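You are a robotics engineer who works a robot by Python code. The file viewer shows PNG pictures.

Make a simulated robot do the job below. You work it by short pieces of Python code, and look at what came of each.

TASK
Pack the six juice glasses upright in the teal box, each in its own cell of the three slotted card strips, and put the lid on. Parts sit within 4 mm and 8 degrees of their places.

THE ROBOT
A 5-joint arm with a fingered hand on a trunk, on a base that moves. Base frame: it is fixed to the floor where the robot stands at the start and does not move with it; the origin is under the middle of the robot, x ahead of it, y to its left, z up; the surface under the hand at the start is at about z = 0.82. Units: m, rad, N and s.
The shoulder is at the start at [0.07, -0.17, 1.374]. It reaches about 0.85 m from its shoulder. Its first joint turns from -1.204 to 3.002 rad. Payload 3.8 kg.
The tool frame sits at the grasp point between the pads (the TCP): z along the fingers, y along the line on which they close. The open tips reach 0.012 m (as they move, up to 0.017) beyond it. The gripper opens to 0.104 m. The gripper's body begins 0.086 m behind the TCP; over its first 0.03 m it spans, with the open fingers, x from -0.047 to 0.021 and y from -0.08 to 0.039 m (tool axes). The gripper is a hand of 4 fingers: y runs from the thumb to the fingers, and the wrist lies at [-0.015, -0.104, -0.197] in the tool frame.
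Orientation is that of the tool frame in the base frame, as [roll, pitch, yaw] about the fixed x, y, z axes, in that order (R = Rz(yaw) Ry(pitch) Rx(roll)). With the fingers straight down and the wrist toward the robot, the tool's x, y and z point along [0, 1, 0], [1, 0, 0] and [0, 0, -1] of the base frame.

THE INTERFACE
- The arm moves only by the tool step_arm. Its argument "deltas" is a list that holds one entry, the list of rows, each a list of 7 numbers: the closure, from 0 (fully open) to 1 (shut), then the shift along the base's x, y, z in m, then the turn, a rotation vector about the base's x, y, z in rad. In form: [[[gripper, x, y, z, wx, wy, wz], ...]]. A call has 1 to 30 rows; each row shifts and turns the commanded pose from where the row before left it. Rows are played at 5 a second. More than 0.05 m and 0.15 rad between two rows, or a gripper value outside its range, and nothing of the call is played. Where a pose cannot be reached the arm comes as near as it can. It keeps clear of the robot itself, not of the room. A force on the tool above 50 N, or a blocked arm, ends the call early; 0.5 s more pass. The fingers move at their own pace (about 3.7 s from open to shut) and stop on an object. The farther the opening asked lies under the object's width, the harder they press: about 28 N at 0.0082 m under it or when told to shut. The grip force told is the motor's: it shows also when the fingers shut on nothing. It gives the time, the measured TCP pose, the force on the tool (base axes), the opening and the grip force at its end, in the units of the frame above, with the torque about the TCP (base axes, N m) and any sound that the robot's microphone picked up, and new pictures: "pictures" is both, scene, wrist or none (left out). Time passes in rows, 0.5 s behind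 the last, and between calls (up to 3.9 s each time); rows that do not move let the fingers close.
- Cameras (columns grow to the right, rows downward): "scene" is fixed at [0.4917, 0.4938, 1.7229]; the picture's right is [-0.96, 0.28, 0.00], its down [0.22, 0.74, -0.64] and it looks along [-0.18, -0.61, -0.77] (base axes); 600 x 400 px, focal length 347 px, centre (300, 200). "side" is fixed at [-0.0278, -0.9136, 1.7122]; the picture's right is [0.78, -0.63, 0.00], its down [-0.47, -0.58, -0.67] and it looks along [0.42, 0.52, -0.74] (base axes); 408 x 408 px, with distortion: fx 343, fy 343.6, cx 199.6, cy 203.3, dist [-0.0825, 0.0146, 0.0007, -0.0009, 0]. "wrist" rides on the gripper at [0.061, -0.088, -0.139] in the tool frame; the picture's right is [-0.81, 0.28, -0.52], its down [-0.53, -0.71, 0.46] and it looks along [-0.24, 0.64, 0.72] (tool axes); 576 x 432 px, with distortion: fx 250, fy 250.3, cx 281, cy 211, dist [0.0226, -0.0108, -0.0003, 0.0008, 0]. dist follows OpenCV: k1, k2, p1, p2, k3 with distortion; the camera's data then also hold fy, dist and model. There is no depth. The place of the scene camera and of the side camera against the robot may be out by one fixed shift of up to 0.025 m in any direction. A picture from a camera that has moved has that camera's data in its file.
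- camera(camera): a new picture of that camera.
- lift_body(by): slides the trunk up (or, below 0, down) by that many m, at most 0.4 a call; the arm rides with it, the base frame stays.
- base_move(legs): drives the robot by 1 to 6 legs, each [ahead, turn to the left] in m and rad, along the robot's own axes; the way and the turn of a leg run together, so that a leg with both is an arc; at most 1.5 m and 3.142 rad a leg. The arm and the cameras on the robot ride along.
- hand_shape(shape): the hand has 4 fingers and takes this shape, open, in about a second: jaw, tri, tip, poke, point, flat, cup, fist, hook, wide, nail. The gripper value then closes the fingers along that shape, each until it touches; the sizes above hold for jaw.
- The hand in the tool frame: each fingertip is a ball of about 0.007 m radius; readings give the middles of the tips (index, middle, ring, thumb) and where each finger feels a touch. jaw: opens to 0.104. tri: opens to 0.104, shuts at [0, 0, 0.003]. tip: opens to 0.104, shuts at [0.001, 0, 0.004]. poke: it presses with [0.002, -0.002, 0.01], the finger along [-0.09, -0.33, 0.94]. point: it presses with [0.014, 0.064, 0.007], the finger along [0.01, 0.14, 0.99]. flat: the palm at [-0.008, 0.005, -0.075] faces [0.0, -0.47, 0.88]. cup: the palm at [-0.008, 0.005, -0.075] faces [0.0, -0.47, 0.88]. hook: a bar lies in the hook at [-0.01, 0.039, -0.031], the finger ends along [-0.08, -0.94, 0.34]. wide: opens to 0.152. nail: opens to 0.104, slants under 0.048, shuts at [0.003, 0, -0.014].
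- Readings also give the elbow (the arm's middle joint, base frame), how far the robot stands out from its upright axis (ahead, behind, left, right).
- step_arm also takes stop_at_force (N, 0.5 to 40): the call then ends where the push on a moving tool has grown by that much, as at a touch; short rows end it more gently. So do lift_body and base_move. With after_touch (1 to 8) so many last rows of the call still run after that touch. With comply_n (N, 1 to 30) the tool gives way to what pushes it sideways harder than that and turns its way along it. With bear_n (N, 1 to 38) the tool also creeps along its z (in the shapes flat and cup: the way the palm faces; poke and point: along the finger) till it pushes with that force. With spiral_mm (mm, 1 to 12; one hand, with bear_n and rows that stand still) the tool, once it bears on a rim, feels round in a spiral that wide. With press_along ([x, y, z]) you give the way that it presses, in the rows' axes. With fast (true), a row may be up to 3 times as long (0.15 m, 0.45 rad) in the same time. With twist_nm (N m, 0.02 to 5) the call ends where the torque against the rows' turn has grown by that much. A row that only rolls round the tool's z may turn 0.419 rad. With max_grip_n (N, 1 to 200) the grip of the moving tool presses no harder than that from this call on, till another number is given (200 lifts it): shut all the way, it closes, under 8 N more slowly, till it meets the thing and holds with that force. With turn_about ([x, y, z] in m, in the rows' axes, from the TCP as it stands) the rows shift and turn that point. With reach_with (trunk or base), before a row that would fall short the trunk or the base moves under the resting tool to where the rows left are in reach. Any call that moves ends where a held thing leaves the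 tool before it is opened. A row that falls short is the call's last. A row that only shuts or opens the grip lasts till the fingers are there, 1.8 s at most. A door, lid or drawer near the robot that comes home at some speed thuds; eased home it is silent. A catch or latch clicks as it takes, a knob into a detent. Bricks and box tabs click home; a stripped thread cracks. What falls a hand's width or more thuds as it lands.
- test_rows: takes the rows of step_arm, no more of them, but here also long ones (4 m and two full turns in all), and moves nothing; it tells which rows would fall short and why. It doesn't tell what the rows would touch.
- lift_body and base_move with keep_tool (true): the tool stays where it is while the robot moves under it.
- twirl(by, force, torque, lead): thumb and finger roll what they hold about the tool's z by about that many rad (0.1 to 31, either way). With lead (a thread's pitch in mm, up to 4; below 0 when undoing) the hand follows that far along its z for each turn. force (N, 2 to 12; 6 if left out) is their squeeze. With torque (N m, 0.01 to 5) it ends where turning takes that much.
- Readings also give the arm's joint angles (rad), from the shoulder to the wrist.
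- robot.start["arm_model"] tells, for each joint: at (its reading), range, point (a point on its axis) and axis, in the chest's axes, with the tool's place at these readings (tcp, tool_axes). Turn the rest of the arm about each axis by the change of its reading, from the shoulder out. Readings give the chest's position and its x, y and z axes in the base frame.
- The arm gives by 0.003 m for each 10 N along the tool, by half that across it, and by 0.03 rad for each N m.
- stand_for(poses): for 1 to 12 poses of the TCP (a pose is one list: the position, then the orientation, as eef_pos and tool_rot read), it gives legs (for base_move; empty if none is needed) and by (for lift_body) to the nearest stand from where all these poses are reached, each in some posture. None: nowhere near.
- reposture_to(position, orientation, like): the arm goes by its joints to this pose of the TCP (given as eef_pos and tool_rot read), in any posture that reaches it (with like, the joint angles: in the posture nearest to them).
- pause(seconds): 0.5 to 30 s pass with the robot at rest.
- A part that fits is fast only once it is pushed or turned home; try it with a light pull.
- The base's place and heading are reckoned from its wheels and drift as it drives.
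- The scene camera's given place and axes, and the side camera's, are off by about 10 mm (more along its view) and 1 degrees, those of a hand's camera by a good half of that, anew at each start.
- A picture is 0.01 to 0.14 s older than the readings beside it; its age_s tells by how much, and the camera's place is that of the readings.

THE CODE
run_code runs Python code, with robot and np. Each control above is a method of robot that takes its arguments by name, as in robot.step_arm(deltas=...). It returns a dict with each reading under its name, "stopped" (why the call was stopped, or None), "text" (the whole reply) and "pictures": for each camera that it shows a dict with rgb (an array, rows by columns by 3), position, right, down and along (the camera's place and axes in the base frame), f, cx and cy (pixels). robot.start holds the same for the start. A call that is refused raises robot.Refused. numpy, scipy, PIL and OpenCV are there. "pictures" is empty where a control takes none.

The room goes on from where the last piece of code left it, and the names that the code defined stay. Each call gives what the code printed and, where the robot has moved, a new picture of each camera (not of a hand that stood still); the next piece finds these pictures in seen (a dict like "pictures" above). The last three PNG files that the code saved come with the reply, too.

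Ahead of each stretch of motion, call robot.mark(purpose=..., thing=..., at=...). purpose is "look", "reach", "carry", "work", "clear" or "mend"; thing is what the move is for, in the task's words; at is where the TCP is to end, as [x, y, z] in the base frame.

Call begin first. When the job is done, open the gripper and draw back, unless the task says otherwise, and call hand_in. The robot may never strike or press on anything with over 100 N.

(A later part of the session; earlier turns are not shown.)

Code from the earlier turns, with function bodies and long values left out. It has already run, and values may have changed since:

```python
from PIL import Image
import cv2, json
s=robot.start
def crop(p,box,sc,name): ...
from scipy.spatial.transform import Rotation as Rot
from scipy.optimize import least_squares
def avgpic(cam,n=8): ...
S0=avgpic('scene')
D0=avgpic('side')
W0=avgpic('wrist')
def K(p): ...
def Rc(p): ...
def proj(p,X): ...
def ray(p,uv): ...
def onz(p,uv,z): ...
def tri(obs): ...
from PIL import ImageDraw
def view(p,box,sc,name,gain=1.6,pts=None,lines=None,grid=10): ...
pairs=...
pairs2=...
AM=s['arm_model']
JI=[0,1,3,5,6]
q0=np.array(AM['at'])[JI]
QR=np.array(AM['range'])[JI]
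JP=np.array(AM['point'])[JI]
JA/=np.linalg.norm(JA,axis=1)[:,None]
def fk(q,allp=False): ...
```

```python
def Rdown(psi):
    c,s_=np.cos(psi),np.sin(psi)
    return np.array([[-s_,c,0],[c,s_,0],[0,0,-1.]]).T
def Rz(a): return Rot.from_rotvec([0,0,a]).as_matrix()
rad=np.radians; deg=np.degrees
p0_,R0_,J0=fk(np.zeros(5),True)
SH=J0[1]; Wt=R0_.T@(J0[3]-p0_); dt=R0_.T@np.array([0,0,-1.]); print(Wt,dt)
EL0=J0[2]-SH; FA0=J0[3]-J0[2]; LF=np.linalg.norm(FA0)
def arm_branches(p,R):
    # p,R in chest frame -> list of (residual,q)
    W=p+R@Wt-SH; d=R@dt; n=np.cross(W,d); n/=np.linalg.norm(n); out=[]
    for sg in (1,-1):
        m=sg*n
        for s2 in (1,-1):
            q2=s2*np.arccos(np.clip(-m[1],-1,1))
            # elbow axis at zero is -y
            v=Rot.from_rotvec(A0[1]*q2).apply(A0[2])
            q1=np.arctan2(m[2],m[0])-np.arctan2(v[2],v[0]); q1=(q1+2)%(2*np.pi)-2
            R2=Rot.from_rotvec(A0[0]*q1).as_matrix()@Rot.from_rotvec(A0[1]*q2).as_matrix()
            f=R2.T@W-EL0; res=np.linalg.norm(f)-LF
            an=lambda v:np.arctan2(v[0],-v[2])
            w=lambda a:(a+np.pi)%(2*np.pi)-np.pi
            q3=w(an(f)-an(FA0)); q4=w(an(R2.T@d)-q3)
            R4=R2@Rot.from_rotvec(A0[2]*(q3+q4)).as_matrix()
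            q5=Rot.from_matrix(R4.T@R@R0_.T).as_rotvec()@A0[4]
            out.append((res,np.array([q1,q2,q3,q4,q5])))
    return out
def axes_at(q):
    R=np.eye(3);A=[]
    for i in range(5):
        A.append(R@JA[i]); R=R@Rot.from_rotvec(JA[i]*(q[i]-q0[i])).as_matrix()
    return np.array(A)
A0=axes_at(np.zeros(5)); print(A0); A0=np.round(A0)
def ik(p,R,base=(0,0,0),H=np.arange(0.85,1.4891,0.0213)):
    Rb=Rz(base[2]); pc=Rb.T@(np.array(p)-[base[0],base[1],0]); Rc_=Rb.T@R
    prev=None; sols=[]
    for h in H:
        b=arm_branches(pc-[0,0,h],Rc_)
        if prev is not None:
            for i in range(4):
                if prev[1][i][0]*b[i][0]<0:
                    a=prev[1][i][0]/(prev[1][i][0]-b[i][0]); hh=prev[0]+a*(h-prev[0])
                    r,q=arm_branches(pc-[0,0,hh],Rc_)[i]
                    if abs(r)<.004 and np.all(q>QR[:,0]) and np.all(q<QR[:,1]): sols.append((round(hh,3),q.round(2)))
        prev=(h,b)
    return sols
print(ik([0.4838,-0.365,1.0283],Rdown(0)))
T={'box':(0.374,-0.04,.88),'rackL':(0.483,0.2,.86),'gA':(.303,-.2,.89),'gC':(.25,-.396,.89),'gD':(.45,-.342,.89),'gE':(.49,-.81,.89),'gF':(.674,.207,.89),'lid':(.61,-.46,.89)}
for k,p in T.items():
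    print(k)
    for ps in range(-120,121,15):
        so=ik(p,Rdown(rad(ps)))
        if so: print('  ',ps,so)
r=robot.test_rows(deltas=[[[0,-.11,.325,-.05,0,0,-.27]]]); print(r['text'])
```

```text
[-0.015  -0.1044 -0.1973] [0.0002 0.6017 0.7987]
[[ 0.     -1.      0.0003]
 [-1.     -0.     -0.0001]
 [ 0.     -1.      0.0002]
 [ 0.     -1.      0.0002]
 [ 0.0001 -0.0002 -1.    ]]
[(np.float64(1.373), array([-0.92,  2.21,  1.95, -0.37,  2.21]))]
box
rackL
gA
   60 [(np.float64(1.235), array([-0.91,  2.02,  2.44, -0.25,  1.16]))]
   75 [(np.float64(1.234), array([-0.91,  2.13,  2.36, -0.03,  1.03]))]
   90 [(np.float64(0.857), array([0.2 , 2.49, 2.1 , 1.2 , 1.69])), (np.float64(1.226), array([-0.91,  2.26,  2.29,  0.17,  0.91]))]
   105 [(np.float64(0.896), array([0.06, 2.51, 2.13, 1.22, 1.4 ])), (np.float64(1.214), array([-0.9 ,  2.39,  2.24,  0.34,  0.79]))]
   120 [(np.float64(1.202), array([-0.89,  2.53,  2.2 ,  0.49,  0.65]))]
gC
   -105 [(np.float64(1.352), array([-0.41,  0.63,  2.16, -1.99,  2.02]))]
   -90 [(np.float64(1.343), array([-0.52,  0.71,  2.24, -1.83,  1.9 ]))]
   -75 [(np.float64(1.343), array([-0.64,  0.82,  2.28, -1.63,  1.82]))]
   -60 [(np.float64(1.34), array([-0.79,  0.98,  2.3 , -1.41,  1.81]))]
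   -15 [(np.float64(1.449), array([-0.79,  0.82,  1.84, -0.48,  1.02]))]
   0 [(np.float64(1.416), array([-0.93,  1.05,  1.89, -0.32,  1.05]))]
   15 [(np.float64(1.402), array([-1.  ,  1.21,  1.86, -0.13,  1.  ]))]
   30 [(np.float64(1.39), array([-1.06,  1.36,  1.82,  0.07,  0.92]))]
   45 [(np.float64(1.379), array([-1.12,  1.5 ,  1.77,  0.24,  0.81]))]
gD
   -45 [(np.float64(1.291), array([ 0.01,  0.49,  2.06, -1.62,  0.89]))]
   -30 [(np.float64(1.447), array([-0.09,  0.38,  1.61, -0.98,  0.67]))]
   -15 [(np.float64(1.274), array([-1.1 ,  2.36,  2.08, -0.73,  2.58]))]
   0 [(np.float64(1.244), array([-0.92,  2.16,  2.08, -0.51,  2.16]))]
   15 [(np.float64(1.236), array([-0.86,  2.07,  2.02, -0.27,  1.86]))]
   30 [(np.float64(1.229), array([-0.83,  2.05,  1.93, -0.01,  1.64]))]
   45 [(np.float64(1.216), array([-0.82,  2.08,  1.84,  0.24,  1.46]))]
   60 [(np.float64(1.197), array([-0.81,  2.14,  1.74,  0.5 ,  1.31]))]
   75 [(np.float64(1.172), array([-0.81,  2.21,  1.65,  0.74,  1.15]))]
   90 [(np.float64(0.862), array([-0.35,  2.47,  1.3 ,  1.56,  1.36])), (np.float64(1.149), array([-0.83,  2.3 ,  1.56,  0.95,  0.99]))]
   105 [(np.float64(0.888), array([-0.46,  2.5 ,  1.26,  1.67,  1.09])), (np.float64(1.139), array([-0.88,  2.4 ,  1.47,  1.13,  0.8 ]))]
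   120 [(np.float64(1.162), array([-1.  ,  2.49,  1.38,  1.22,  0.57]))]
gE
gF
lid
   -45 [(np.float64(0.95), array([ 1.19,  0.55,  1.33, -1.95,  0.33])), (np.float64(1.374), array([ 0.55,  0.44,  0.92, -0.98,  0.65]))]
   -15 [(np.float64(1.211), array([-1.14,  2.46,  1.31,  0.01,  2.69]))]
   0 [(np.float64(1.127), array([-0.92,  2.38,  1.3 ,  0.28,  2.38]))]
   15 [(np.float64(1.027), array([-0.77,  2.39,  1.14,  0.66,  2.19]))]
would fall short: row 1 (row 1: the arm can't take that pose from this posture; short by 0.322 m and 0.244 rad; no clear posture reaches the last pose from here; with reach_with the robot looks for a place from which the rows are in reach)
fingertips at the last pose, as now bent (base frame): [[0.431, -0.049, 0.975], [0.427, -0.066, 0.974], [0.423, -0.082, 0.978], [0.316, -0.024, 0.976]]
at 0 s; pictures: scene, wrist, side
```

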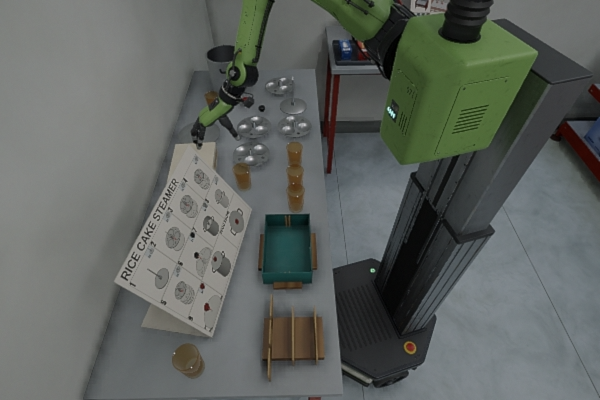

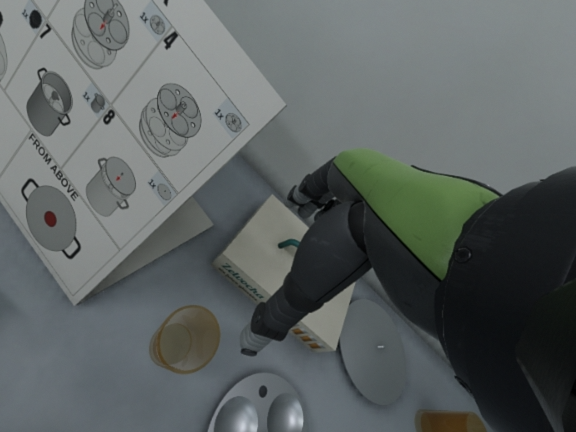

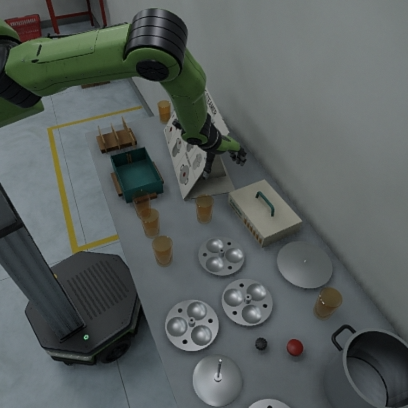

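```python
for rows in ([[0,0,0,-.02,0,0,0]]*8, [[0,0,0,.02,0,0,0]]*8, [[0,0,0,0,0,0,.15]]*12, [[0,0,0,0,0,0,-.15]]*8, [[0,-.03,0,0,0,0,0]]*8,[[0,0,-.03,0,0,0,0]]*12):
    r=robot.test_rows(deltas=[rows]); print(rows[0],r['text'][:700],'\n')
print({k:v for k,v in r.items() if k!='text'})
def rpy(R): return Rot.from_matrix(R).as_euler('xyz')
def pose(p,ps): return [float(x) for x in list(p)+list(rpy(Rdown(rad(ps))))]
print(robot.stand_for(poses=[pose(T['box'],-15.5),pose(T['box'],74.5)])['text'])
print(robot.stand_for(poses=[pose(T['box'],-15.5),pose(T['rackL'],-15.5)])['text'])
print(robot.stand_for(poses=[pose(T['rackL'],-15.5)])['text'])
```

```text
[0, 0, 0, -0.02, 0, 0, 0] would fall short: row 1, 2, 3, 4, 5, 6, 7, 8 (row 1: the arm can't take that pose from this posture; short by 0.018 m and 0.0 rad; no clear posture reaches the last pose from here; it does with the tool turned by [-0.367, 0.367, 0.0] rad about the base axes; with reach_with the robot looks for a place from which the rows are in reach)
fingertips at the last pose, as now bent (base frame): [[0.541, -0.359, 0.865], [0.542, -0.376, 0.864], [0.542, -0.393, 0.868], [0.424, -0.365, 0.866]] 

[0, 0, 0, 0.02, 0, 0, 0] would fall short: row 1, 2, 3, 4, 5, 6, 7, 8 (row 1: the arm can't take that pose from this posture; short by 0.019 m and 0.0 rad; no clear posture reaches the last pose from here; with reach_with the robot looks for a place from which the rows are in reach)
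fingertips at the last pose, as now bent (base frame): [[0.541, -0.359, 1.185], [0.542, -0.376, 1.184], [0.542, -0.393, 1.188], [0.424, -0.365, 1.186]] 

[0, 0, 0, 0, 0, 0, 0.15] would fall short: row 1, 2, 3, 4, 5, 6, 7, 8, 9, 10, 11, 12 (row 1: the arm can't take that pose from this posture; short by 0.002 m and 0.105 rad; no clear posture reaches the last pose from here; it does with the tool turned by [-0.279, -0.436, 0.0] rad about the base axes; with reach_with the robot looks for a place from which the rows are in reach)
fingertips at the last pose, as now bent (base frame): [[0.464, -0.309, 1.025], [0.481, -0.305, 1.024], [0.497, -0.301, 1.028], [0.497, -0.422, 1.026]] 

[0, 0, 0, 0, 0, 0, -0.15] would fall short: row 1, 2, 3, 4, 5, 6, 7, 8 (row 1: the arm can't take that pose from this posture; short by 0.002 m and 0.105 rad; no clear posture reaches the last pose from here; it does with the tool turned by [0.087, -0.244, 0.0] rad about the base axes; with reach_with the robot looks for a place from which the rows are in reach)
fingertips at the last pose, as now bent (base frame): [[0.51, -0.416, 1.025], [0.494, -0.424, 1.024], [0.479, -0.43, 1.028], [0.462, -0.31, 1.026]] 

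[0, -0.03, 0, 0, 0, 0, 0] would fall short: row 1, 2, 3, 4, 5, 6, 7, 8 (row 1: the arm can't take that pose from this posture; short by 0.026 m and 0.0 rad; no clear posture reaches the last pose from here; with reach_with the robot looks for a place from which the rows are in reach)
fingertips at the last pose, as now bent (base frame): [[0.301, -0.359, 1.025], [0.302, -0.376, 1.024], [0.302, -0.393, 1.028], [0.184, -0.365, 1.026]] 

[0, 0, -0.03, 0, 0, 0, 0] would fall short: row 1, 2, 3, 5, 8, 9, 10, 11, 12 (row 1: the arm can't take that pose from this posture; short by 0.02 m and 0.0 rad; no clear posture reaches the last pose from here; with reach_with the robot looks for a place from which the rows are in reach)
fingertips at the last pose, as now bent (base frame): [[0.541, -0.719, 1.025], [0.542, -0.736, 1.024], [0.542, -0.753, 1.028], [0.424, -0.725, 1.026]] 

{'stopped': None, 'would fall short': "row 1, 2, 3, 5, 8, 9, 10, 11, 12 (row 1: the arm can't take that pose from this posture; short by 0.02 m and 0.0 rad; no clear posture reaches the last pose from here; with reach_with the robot looks for a place from which the rows are in reach)", 'fingertips at the last pose, as now bent (base frame)': [[0.541, -0.719, 1.025], [0.542, -0.736, 1.024], [0.542, -0.753, 1.028], [0.424, -0.725, 1.026]], 'pictures': {}}
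legs: None
by: None
legs: None
by: None
legs: [[0.0, -1.571], [-0.45, 0.0], [0.0, 1.571]]
by: 0.0
at 0 s; pictures: scene, wrist, side
```

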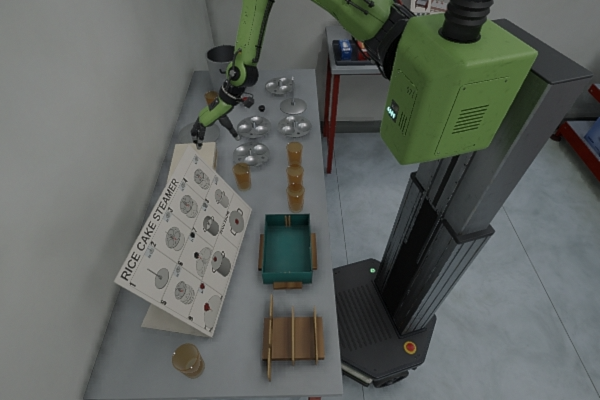

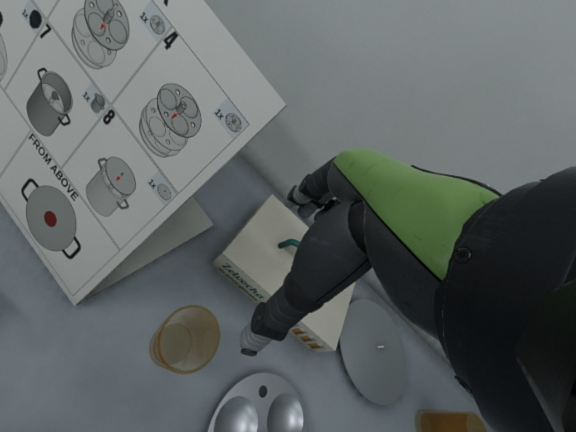

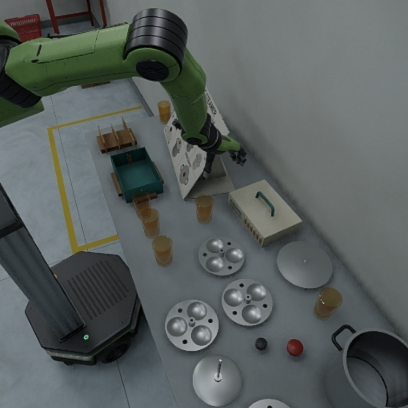

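```python
try:
    import matplotlib; matplotlib.use('Agg'); import matplotlib.pyplot as plt; print('mpl')
except Exception as e: print(e)
wrap=lambda a:(a+np.pi)%(2*np.pi)-np.pi
def R12(q1,q2): return Rot.from_rotvec(A0[0]*q1).as_matrix()@Rot.from_rotvec(A0[1]*q2).as_matrix()
def sheet(R,al,q3):
    # al: swivel of the elbow axis about the forearm-roll axis d
    d=R@dt; a=np.cross([0,0,1.],d); a/=np.linalg.norm(a); a=-a; b=np.cross(d,a)
    m=np.cos(al)*a+np.sin(al)*b
    q2=np.arccos(np.clip(-m[1],-1,1)); v=Rot.from_rotvec(A0[1]*q2).apply(A0[2])
    q1=np.arctan2(m[2],m[0])-np.arctan2(v[2],v[0]); q1=(q1+2)%(2*np.pi)-2
    R2=R12(q1,q2); dd=R2.T@d; q3=np.atleast_1d(q3); tot=np.arctan2(dd[0],-dd[2]); q4=wrap(tot-q3)
    R4=R2@Rot.from_rotvec(A0[2]*tot).as_matrix(); q5=Rot.from_matrix(R4.T@R@R0_.T).as_rotvec()@A0[4]
    W=SH+(EL0+Rot.from_rotvec(np.outer(q3,A0[2])).apply(FA0))@R2.T
    Q=np.c_[np.full(len(q3),q1),np.full(len(q3),q2),q3,q4,np.full(len(q3),q5)]
    return W-R@Wt,Q
pss=[-120,-105,-90,-75,-60,-45,-30,-15,0,15,30,45,60,75,90,105]
im=Image.new('RGB',(1600,1600),'white'); d=ImageDraw.Draw(im)
for i,ps in enumerate(pss):
    ox,oy=(i%4)*400,(i//4)*400
    Tm=lambda x,y:(ox+(x+.4)/1.3*400,oy+(0.3-y)/1.3*400)
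    for g in np.arange(-1,1,.2):
        if -.41<g<.9: d.line([Tm(g,-1),Tm(g,.3)],fill='black' if abs(g)<.01 else '#ccc'); d.text(Tm(g,-.96),'%.1f'%g,fill='black')
        if g<.3: d.line([Tm(-.4,g),Tm(.9,g)],fill='black' if abs(g)<.01 else '#ccc'); d.text(Tm(-.39,g),'%.1f'%g,fill='black')
    for al in np.arange(-np.pi,np.pi,.03):
        P,Q=sheet(Rdown(rad(ps)),al,np.arange(.3,2.5,.08))
        ok=np.all((Q>QR[:,0]+.03)&(Q<QR[:,1]-.03),1)&(P[:,2]<-.15)
        for p in P[ok]:
            z=-p[2]; c='purple' if z<.25 else 'blue' if z<.33 else 'green' if z<.41 else 'orange' if z<.49 else 'red' if z<.55 else 'pink'
            x,y=Tm(p[0],p[1]); d.ellipse([x-1,y-1,x+1,y+1],fill=c)
    d.text((ox+30,oy+5),'psi %d'%ps,fill='black')
im.save('a.png')
```

```text
No module named 'matplotlib'
at 0 s; pictures: a.png
```

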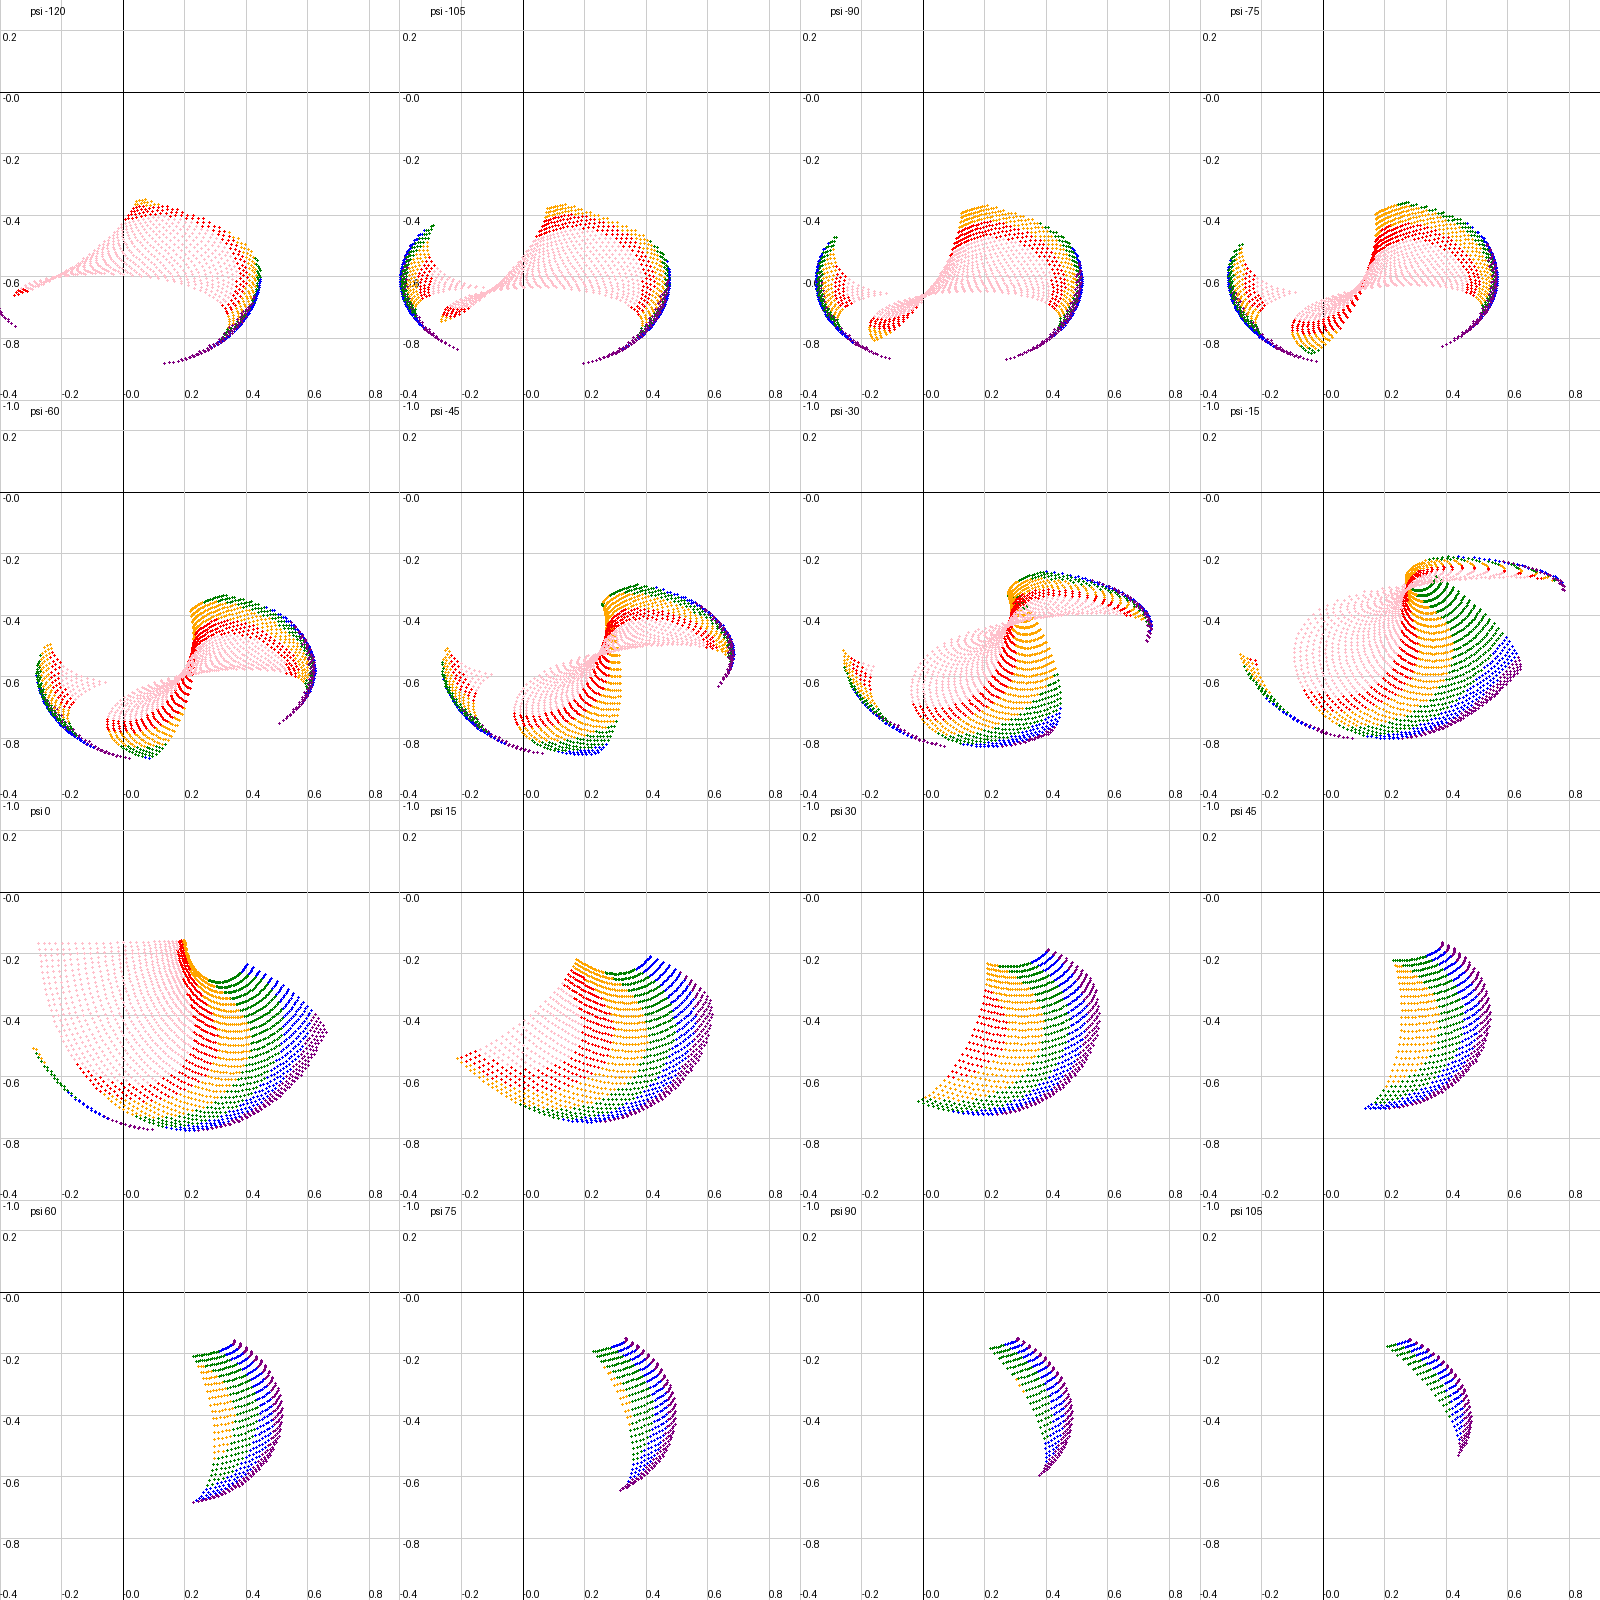

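```python
TH=rad(-15.6); e1=np.array([np.cos(TH),np.sin(TH),0]); e2=np.array([-np.sin(TH),np.cos(TH),0]); E=np.array([e1,e2,[0,0,1]])
tb=lambda X:np.array(X)@E.T
print('other table leg',tb(onz(S0,[(329,174),(325,137),(556,137),(600,178),(380,132)],0)))
print('base top',onz(S0,[(333,268),(372,259),(436,315),(423,362),(375,379),(342,360)],.2))
print('base top',onz(D0,[(25,310),(44,350),(88,356),(129,327),(138,293),(127,262),(105,250)],.2))
print(tri([(S0,(372.5,270)),(D0,(86,337))]))
print('table far',tb(onz(S0,[(315,69),(195,70)],.82)))
for z in (0,.4,.78): print('leg',z,tb(onz(S0,[(308,397),(320,397)],z)))
for k,p in T.items(): print(k,tb(p))
view(S0,(280,0,600,400),3,'a.png',grid=20); view(D0,(0,0,408,408),3,'b.png',grid=20)
def solve(x,y,R,seed):
    f=lambda v:sheet(R,v[0],v[1])[0][0,:2]-[x,y]
    r=least_squares(f,seed); P,Q=sheet(R,*r.x); return P[0],Q[0],r.x,np.abs(r.fun).max()
def seed_of(q):
    p,R=fk(q); d=R@dt; a=-np.cross([0,0,1.],d); a/=np.linalg.norm(a); b=np.cross(d,a); m=axes_at(q)[2]
    return np.array([np.arctan2(m@b,m@a),q[2]])
sd=seed_of(q0); print(sd,sheet(Rdown(0),*sd))
for t in np.linspace(0,1,7):
    P,Q,sd,e=solve(.483+(.40-.483)*t,-.364+(-.415+.364)*t,Rdown(rad(90*t)),sd); print(P,Q,round(e,4),fk(Q,True)[2][2])
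for y in (-.30,-.36,-.415):
  for x in (.34,.37,.40,.43):
    P,Q,_,e=solve(x,y,Rdown(rad(90)),sd); print(P,Q,round(e,4))
```

```text
other table leg [[ 0.1172 -1.0414  0.    ]
 [ 0.1211 -1.4283  0.    ]
 [-1.6263 -1.402   0.    ]
 [-1.7195 -0.9762  0.    ]
 [-0.3044 -1.4804  0.    ]]
base top [[ 0.1031 -0.2514  0.2   ]
 [-0.1005 -0.2435  0.2   ]
 [-0.258   0.0996  0.2   ]
 [-0.1042  0.259   0.2   ]
 [ 0.1111  0.2616  0.2   ]
 [ 0.212   0.1575  0.2   ]]
base top [[-0.241   0.1402  0.2   ]
 [-0.2431 -0.095   0.2   ]
 [-0.1    -0.2372  0.2   ]
 [ 0.1085 -0.2358  0.2   ]
 [ 0.232  -0.1172  0.2   ]
 [ 0.2817  0.068   0.2   ]
 [ 0.2282  0.206   0.2   ]]
(array([-0.0666, -0.1724,  0.2315]), [array([0.1, 0. ]), array([ 0.1, -0. ])])
table far [[ 0.2437 -0.967   0.82  ]
 [ 0.8294 -0.9667  0.82  ]]
leg 0 [[0.3013 0.3061 0.    ]
 [0.2487 0.3069 0.    ]]
leg 0.4 [[0.3104 0.3762 0.4   ]
 [0.2701 0.3768 0.4   ]]
leg 0.78 [[0.3192 0.4427 0.78  ]
 [0.2904 0.4432 0.78  ]]
box [0.371 0.062 0.88 ]
rackL [0.4114 0.3225 0.86  ]
gA [ 0.3456 -0.1111  0.89  ]
gC [ 0.3473 -0.3142  0.89  ]
gD [ 0.5254 -0.2084  0.89  ]
gE [ 0.6898 -0.6484  0.89  ]
gF [0.5935 0.3806 0.89  ]
lid [ 0.7112 -0.279   0.89  ]
[-2.2145  1.9485] (array([[ 0.4834, -0.3641, -0.345 ]]), array([[-0.9249,  2.2149,  1.9485, -0.3774,  2.2148]]))
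[ 0.483  -0.364  -0.3452] [-0.9249  2.2137  1.9498 -0.3787  2.2137] 0.0 [ 0.2503 -0.4409  0.099 ]
[ 0.4692 -0.3725 -0.3428] [-0.8561  2.0673  1.8909 -0.1418  1.8632] 0.0 [ 0.2115 -0.4677  0.0838]
[ 0.4553 -0.381  -0.347 ] [-0.8472  2.0014  1.797   0.1115  1.5918] 0.0 [ 0.1958 -0.4777  0.0718]
[ 0.4415 -0.3895 -0.3483] [-0.8679  1.9942  1.6934  0.3632  1.368 ] 0.0 [ 0.1955 -0.4788  0.0677]
[ 0.4277 -0.398  -0.3466] [-0.9087  2.024   1.5909  0.5984  1.1645] 0.0 [ 0.2054 -0.4745  0.0682]
[ 0.4138 -0.4065 -0.3463] [-0.9718  2.0764  1.4932  0.8043  0.9611] 0.0 [ 0.2225 -0.4663  0.0684]
[ 0.4    -0.415  -0.3534] [-1.0642  2.1432  1.4006  0.9681  0.7451] 0.0 [ 0.2451 -0.4546  0.0635]
[ 0.34   -0.3    -0.3908] [-1.0582  2.1481  1.8825  0.4894  0.7521] 0.0
[ 0.37   -0.3    -0.3613] [-0.987   2.2026  1.8439  0.5684  0.8321] 0.0
[ 0.4    -0.3    -0.3234] [-0.9047  2.2579  1.7986  0.6643  0.9175] 0.0
[ 0.43   -0.3    -0.2707] [-0.8001  2.3172  1.7416  0.7901  1.0161] 0.0
[ 0.34   -0.36   -0.4109] [-1.1313  2.0852  1.6762  0.6577  0.6634] 0.0
[ 0.37   -0.36   -0.3838] [-1.0726  2.1363  1.6391  0.725   0.7352] 0.0
[ 0.4    -0.36   -0.3502] [-1.0068  2.1881  1.5955  0.8053  0.8105] 0.0
[ 0.43   -0.36   -0.3066] [-0.929   2.2424  1.5422  0.9054  0.893 ] 0.0
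[ 0.34   -0.415  -0.4135] [-1.1749  2.0442  1.4842  0.829   0.6073] 0.0
[ 0.37   -0.415  -0.3866] [-1.1225  2.0931  1.4461  0.8922  0.6745] 0.0
[ 0.4    -0.415  -0.3534] [-1.0642  2.1432  1.4006  0.9681  0.7451] 0.0
[ 0.43   -0.415  -0.3108] [-0.9961  2.196   1.3443  1.0627  0.8223] 0.0
at 0 s; pictures: a.png, b.png
```

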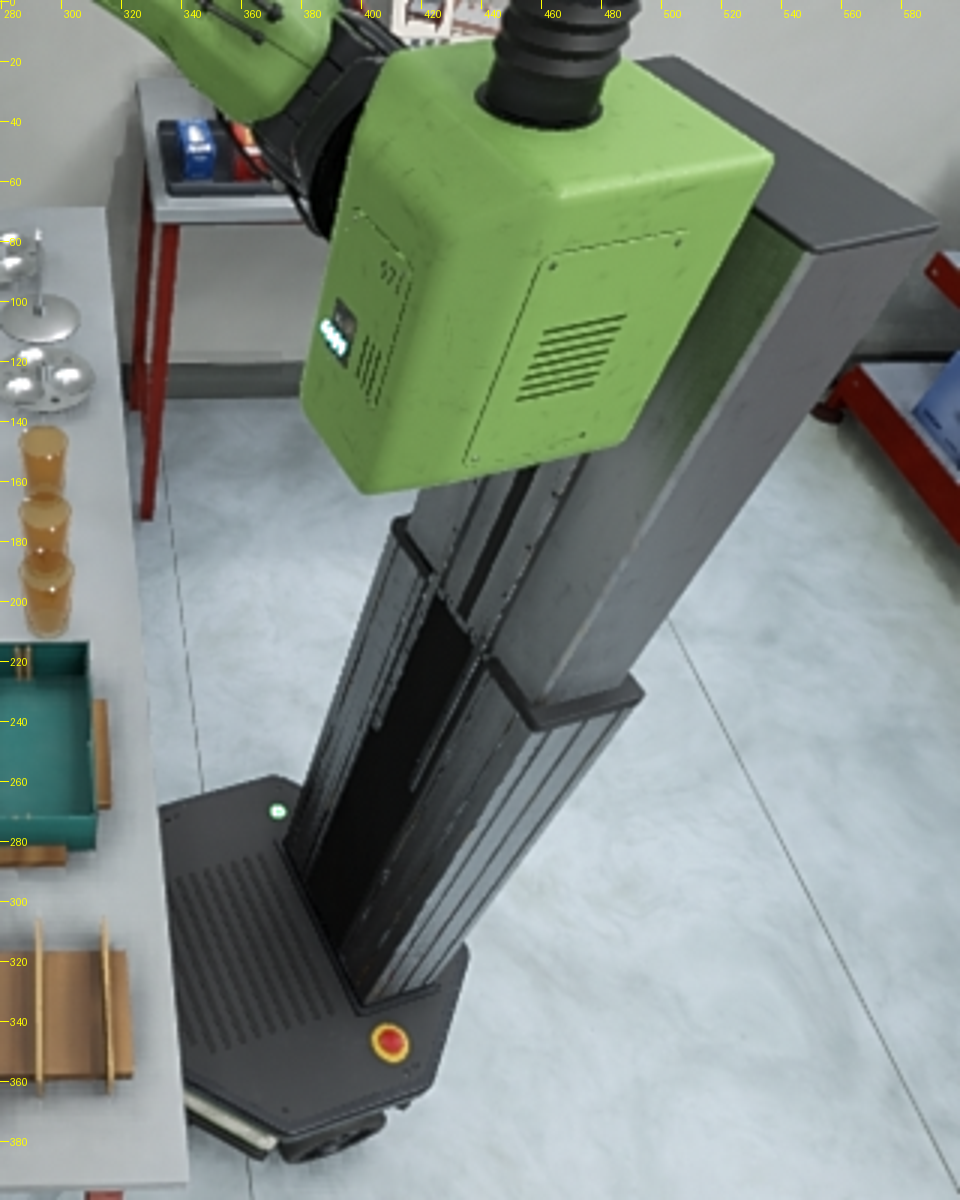

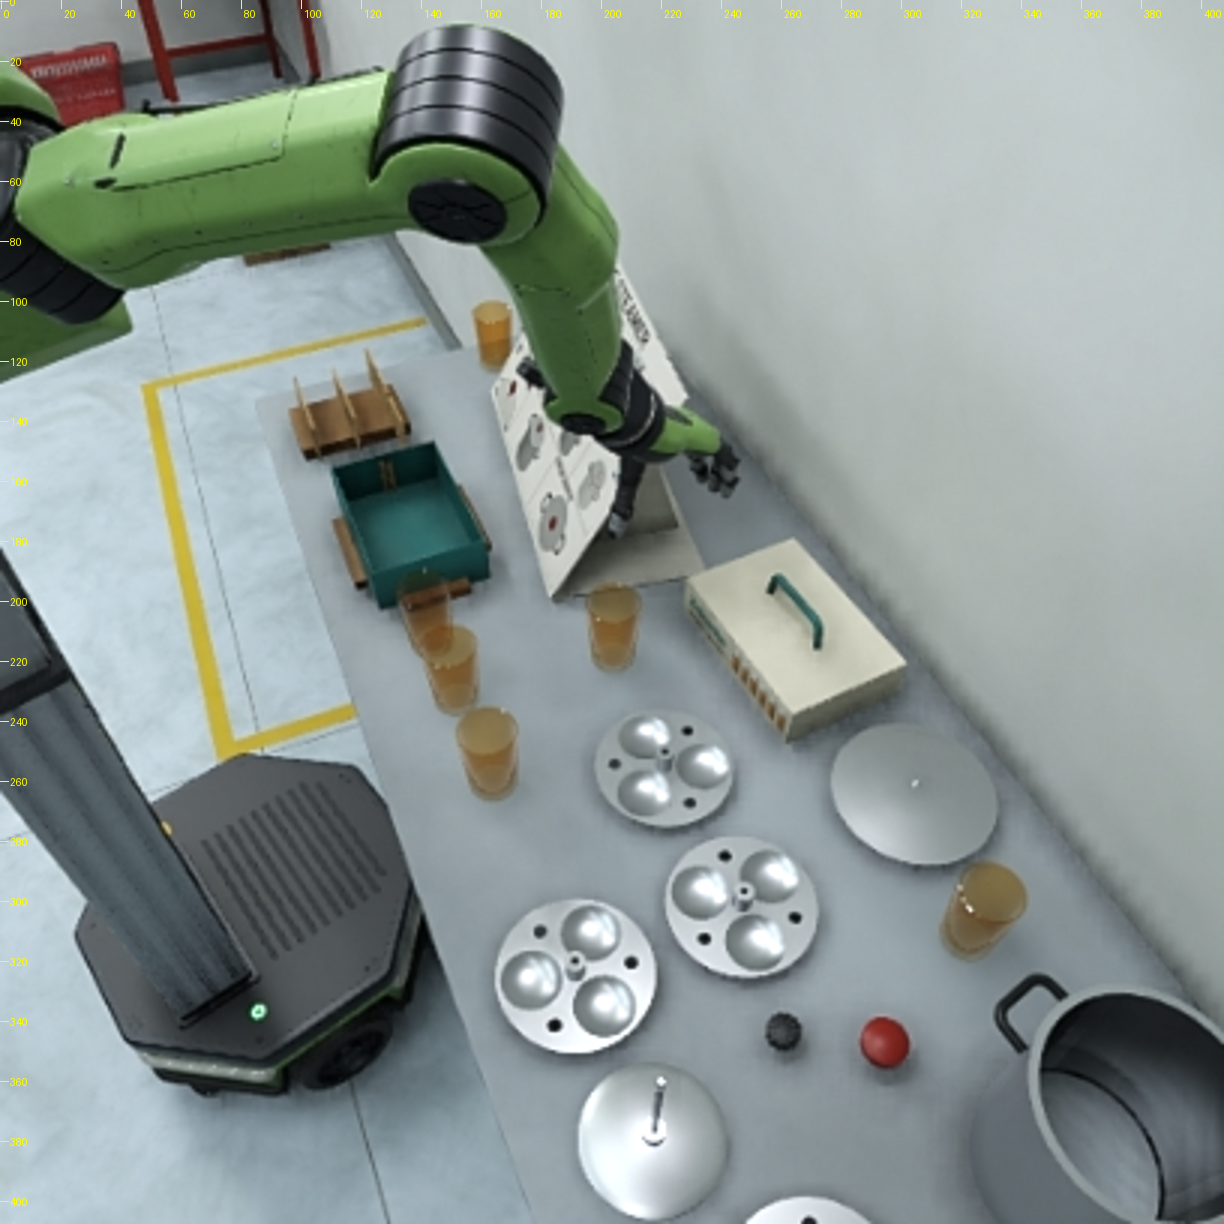

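```python
ST={'r':s,'g':0.0}; LOG=[]
def upd(r,show=True):
    ST['r']=r; LOG.append({k:v for k,v in r.items() if k not in('pictures',)})
    if show: print({k:r[k] for k in r if k not in('text','pictures','shape','elbow','stands out','chest axes','trunk travel left (down, up)')})
    return r
def qnow(r=None): return np.array((r or ST['r'])['joint angles'])[JI]
def head(r=None):
    a=np.array((r or ST['r'])['chest axes']); return np.arctan2(a[0,1],a[0,0])
def psi_of(R): return np.arctan2(R[1,1]-R[0,0],R[0,1]+R[1,0])
def arm_rows(way,g=None,vmax=.035,wmax=.12,nmin=2,R1=None,verbose=False):
    # way: chest-frame (x,y,psi deg) waypoints; rows stay on the surface the five joints can reach
    q=qnow(); p,R=fk(q); sd=seed_of(q); W=np.array([[p[0],p[1],psi_of(R)]]+[[w[0],w[1],rad(w[2])] for w in way])
    tilt0=Rot.from_matrix(Rdown(W[0,2]).T@R).as_rotvec(); tilt1=np.zeros(3) if R1 is None else np.array(R1)
    from scipy.interpolate import PchipInterpolator
    L=np.r_[0,np.cumsum(np.linalg.norm(np.diff(W*[1,1,.15],axis=0),axis=1)+1e-9)]; F=PchipInterpolator(L/L[-1],W)
    def at(t,sd):
        x,y,a=F(t); Rt=Rdown(a)@Rot.from_rotvec(tilt0+(tilt1-tilt0)*t).as_matrix(); P,Q,sd,e=solve(x,y,Rt,sd)
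        assert e<3e-4 and np.all(Q>QR[:,0]+.004) and np.all(Q<QR[:,1]-.004),(t,P,Q,e)
        return P,Rt,Q,sd
    ts=np.linspace(0,1,31); A=[]; s_=sd
    for t in ts: a=at(t,s_); s_=a[3]; A.append(a)
    c=np.r_[0,np.cumsum([max(np.linalg.norm(b[0]-a[0])/vmax,Rot.from_matrix(b[1]@a[1].T).magnitude()/wmax,np.abs(b[2]-a[2]).max()/(wmax*1.4),1e-9) for a,b in zip(A,A[1:])])]
    n=int(min(30,max(nmin,np.ceil(c[-1]*1.35)))); v=np.minimum(1,np.minimum(np.arange(n)+.6,n-np.arange(n)-.4)/max(n*.27,.6)); u=np.cumsum(v)/v.sum()
    Rb=np.array(ST['r']['chest axes']).T; rows=[]; pp,Rp=A[0][0],A[0][1]; s_=sd
    g=ST['g'] if g is None else g
    for uu in u:
        P,Rt,Q,s_=at(np.interp(uu*c[-1],c,ts),s_)
        rows.append([float(g)]+[float(x) for x in np.r_[Rb@(P-pp),Rb@Rot.from_matrix(Rt@Rp.T).as_rotvec()]]); pp,Rp=P,Rt
    zs=np.array([a[0][2] for a in A])+ST['r']['chest position'][2]
    if verbose: print('rows',n,'end',P,Q,'z range',zs.min().round(4),zs.max().round(4),zs[-1].round(4))
    return rows,P,Q
rows,P,Q=arm_rows([(.385,-.415,90)],g=.66,verbose=True)
print(robot.test_rows(deltas=[rows])['text'])
```

```text
rows 18 end [ 0.385  -0.415  -0.3709] [-1.0942  2.118   1.4244  0.9283  0.7093] z range 1.004 1.0322 1.004
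every row is in reach
fingertips at the last pose, as now bent (base frame): [[0.379, -0.357, 1.0], [0.396, -0.356, 0.999], [0.413, -0.356, 1.003], [0.385, -0.474, 1.001]]
at 0 s; pictures: scene, wrist, side
```

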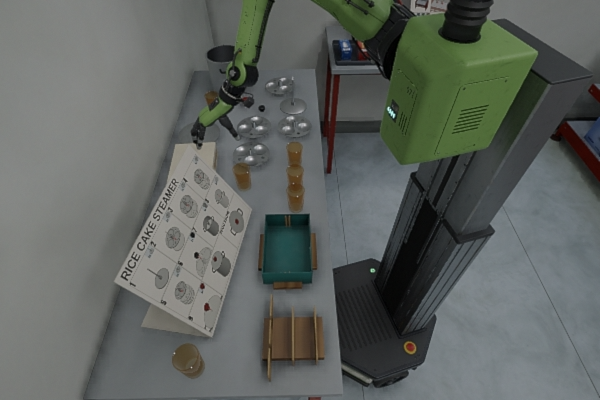

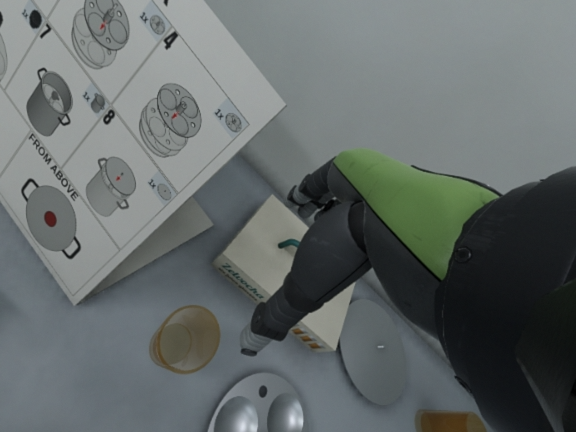

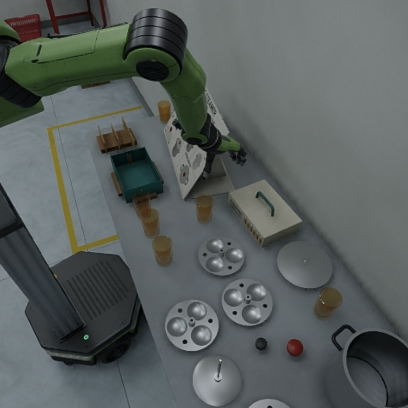

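```python
SN={'start':{'r':s,'scene':S0,'side':D0,'wrist':W0}}
def snap(name,n=5):
    SN[name]={'r':{k:v for k,v in ST['r'].items() if k!='pictures'},**{c:avgpic(c,n) for c in('scene','side','wrist')}}; return SN[name]
def arm(way,g=None,show=True,kw={},**k):
    rows,P,Q=arm_rows(way,g=g,verbose=show,**k); ST['g']=rows[-1][0]
    r=upd(robot.step_arm(deltas=[rows],**kw),show); p,R=fk(qnow())
    print('chest-frame tcp',p,'psi',deg(psi_of(R)).round(2),'tilt',deg(R[:2,2]).round(2),'err mm',((p-P)*1e3).round(1),r['stopped']); return r
def lift(by,show=True,**k): return upd(robot.lift_body(by=float(by),**k),show)
def drive(legs,show=True,**k): return upd(robot.base_move(legs=[[float(a),float(b)] for a,b in legs],**k),show)
def mark(p,t,at): robot.mark(purpose=p,thing=t,at=[round(float(x),3) for x in at])
mark('reach','long slotted card strip',[.483,.2,.86])
lift(.09); snap('up0')
arm([(.385,-.415,90)],g=.66); snap('arm0')
print(ST['r']['text'])
```

```text
{'stopped': None, 'clock': 1.6, 'eef_pos': [0.4831, -0.3646, 1.1176], 'tool_rot': [3.141, -0.002, 1.571], 'force': [-0.2, -0.8, 0.5], 'wrist_torque': [-0.03, -0.02, 0.03], 'opening': 0.1034, 'finger_force': 0.0, 'fingertips': [[0.006, 0.0579, 0.0025], [-0.0105, 0.0585, 0.0037], [-0.0276, 0.0594, 0.0], [-0.0005, -0.0588, 0.0015]], 'joint angles': [-0.927, 2.213, 0.0, 1.95, 0.0, -0.379, 2.213], 'robot x, y, heading': [-0.007, 0.0017, 0.0], 'chest position': [0.0008, -0.0015, 1.4642]}
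rows 18 end [ 0.385  -0.415  -0.3709] [-1.0942  2.118   1.4244  0.9283  0.7093] z range 1.0933 1.1203 1.0933
{'stopped': None, 'clock': 5.5, 'eef_pos': [0.3864, -0.4149, 1.0935], 'tool_rot': [3.141, 0.004, 3.137], 'force': [-0.6, 0.2, -0.3], 'wrist_torque': [0.02, 0.01, 0.03], 'opening': 0.0363, 'finger_force': 0.1, 'fingertips': [[0.0063, 0.0253, 0.0044], [-0.0107, 0.0245, 0.0028], [-0.0272, 0.0254, -0.0003], [0.0007, -0.0257, 0.0025]], 'joint angles': [-1.087, 2.115, 0.0, 1.426, 0.0, 0.927, 0.71], "joints allow a turn about the tool's z of": [0.175, -0.175], 'robot x, y, heading': [-0.007, 0.0017, 0.0], 'chest position': [0.0009, -0.0012, 1.4643]}
chest-frame tcp [ 0.3866 -0.4151 -0.3691] psi 89.82 tilt [0.37 0.07] err mm [ 1.6 -0.1  1.8] None
clock: 5.5
eef_pos: [0.3864, -0.4149, 1.0935]
tool_rot: [3.141, 0.004, 3.137]
force: [-0.6, 0.2, -0.3]
wrist_torque: [0.02, 0.01, 0.03]
opening: 0.0363
finger_force: 0.1
shape: jaw
fingertips: [[0.0063, 0.0253, 0.0044], [-0.0107, 0.0245, 0.0028], [-0.0272, 0.0254, -0.0003], [0.0007, -0.0257, 0.0025]]
joint angles: [-1.087, 2.115, 0.0, 1.426, 0.0, 0.927, 0.71]
elbow: [0.2366, -0.4599, 1.5179]
joints allow a turn about the tool's z of: [0.175, -0.175]
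trunk travel left (down, up): [-0.916, 0.024]
robot x, y, heading: [-0.007, 0.0017, 0.0]
stands out: [0.454, 0.272, 0.309, 0.584]
chest position: [0.0009, -0.0012, 1.4643]
chest axes: [[1.0, 0.0, -0.0001], [0.0, 1.0, 0.0003], [0.0001, -0.0003, 1.0]]
at 6 s; pictures: scene, wrist, side
```

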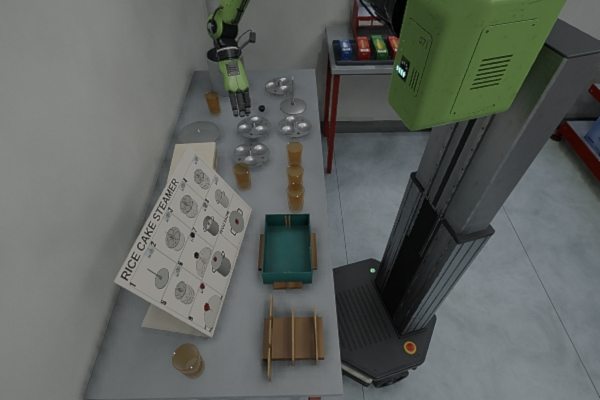

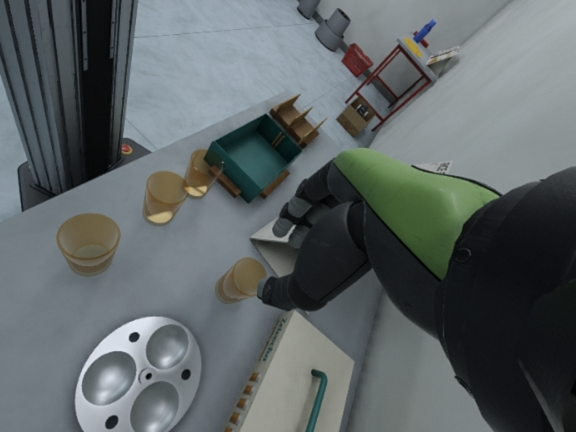

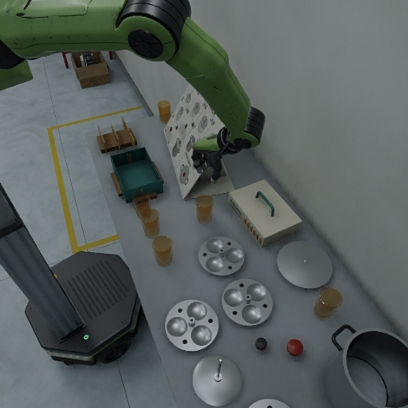

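```python
drive([(0,rad(74.4)),(-.062,0)]); sn=snap('rack_hi')
for c in('scene','side','wrist'): print(c,sn[c]['position'],sn[c]['along'])
print(tb(ST['r']['eef_pos']),tb(ST['r']['chest position']),deg(head()))
```

```text
{'stopped': None, 'clock': 10.3, 'eef_pos': [0.4855, 0.2056, 1.0938], 'tool_rot': [3.138, 0.006, -1.833], 'force': [-0.1, 0.3, -0.1], 'wrist_torque': [-0.03, -0.01, 0.02], 'opening': 0.0363, 'finger_force': 0.1, 'fingertips': [[0.0063, 0.0253, 0.0044], [-0.0107, 0.0245, 0.0028], [-0.0272, 0.0254, -0.0003], [0.0007, -0.0257, 0.0025]], 'joint angles': [-1.091, 2.117, 0.0, 1.424, 0.0, 0.93, 0.705], 'robot x, y, heading': [-0.0165, -0.0622, 1.305], 'chest position': [-0.0156, -0.0582, 1.4639]}
scene [0.4916 0.4943 1.7229] [-0.1803 -0.6103 -0.7714]
side [-0.0278 -0.9132  1.7122] [ 0.421   0.5219 -0.7419]
wrist [0.5547 0.1221 1.2335] [-0.5599  0.4058 -0.7224]
[0.4123 0.3286 1.0938] [ 0.0006 -0.0603  1.4639] 74.7810636567977
at 10 s; pictures: scene, wrist, side
```

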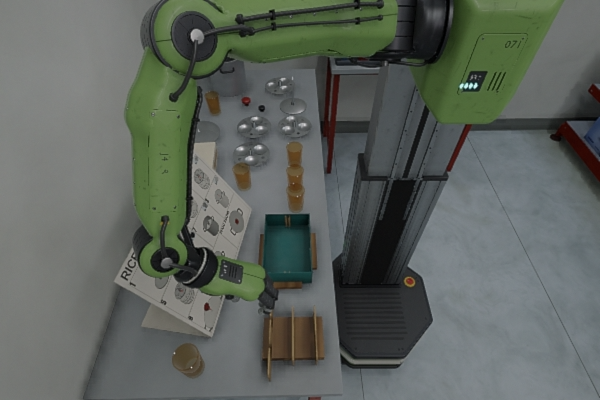

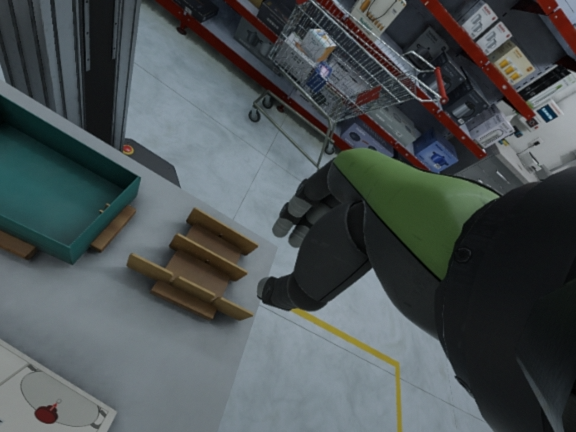

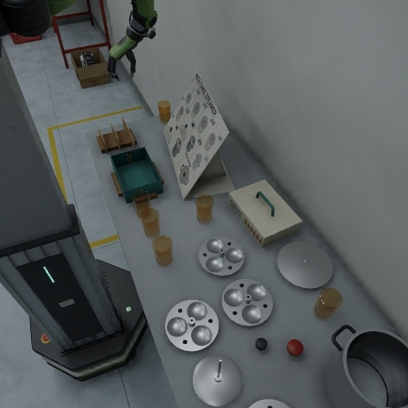

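```python
lift(-.17); sn=snap('rack_mid',8)
print(tb(ST['r']['eef_pos']))
view(SN['rack_hi']['wrist'],(50,160,280,335),5,'a.png',gain=2)
view(sn['wrist'],(90,160,360,420),4,'b.png',gain=2)
view(SN['arm0']['wrist'],(180,80,340,220),7,'c.png',gain=2)
```

```text
{'stopped': None, 'clock': 12.8, 'eef_pos': [0.4856, 0.2043, 0.9243], 'tool_rot': [3.14, 0.006, -1.833], 'force': [-0.4, -0.4, 0.2], 'wrist_torque': [0.01, 0.03, 0.01], 'opening': 0.0363, 'finger_force': 0.1, 'fingertips': [[0.0063, 0.0253, 0.0044], [-0.0107, 0.0245, 0.0028], [-0.0272, 0.0254, -0.0003], [0.0007, -0.0257, 0.0025]], 'joint angles': [-1.091, 2.117, 0.0, 1.424, 0.0, 0.93, 0.705], 'robot x, y, heading': [-0.0165, -0.0621, 1.305], 'chest position': [-0.0154, -0.0585, 1.2951]}
[0.4128 0.3274 0.9243]
at 13 s; pictures: scene, wrist, side, a.png, b.png, c.png
```

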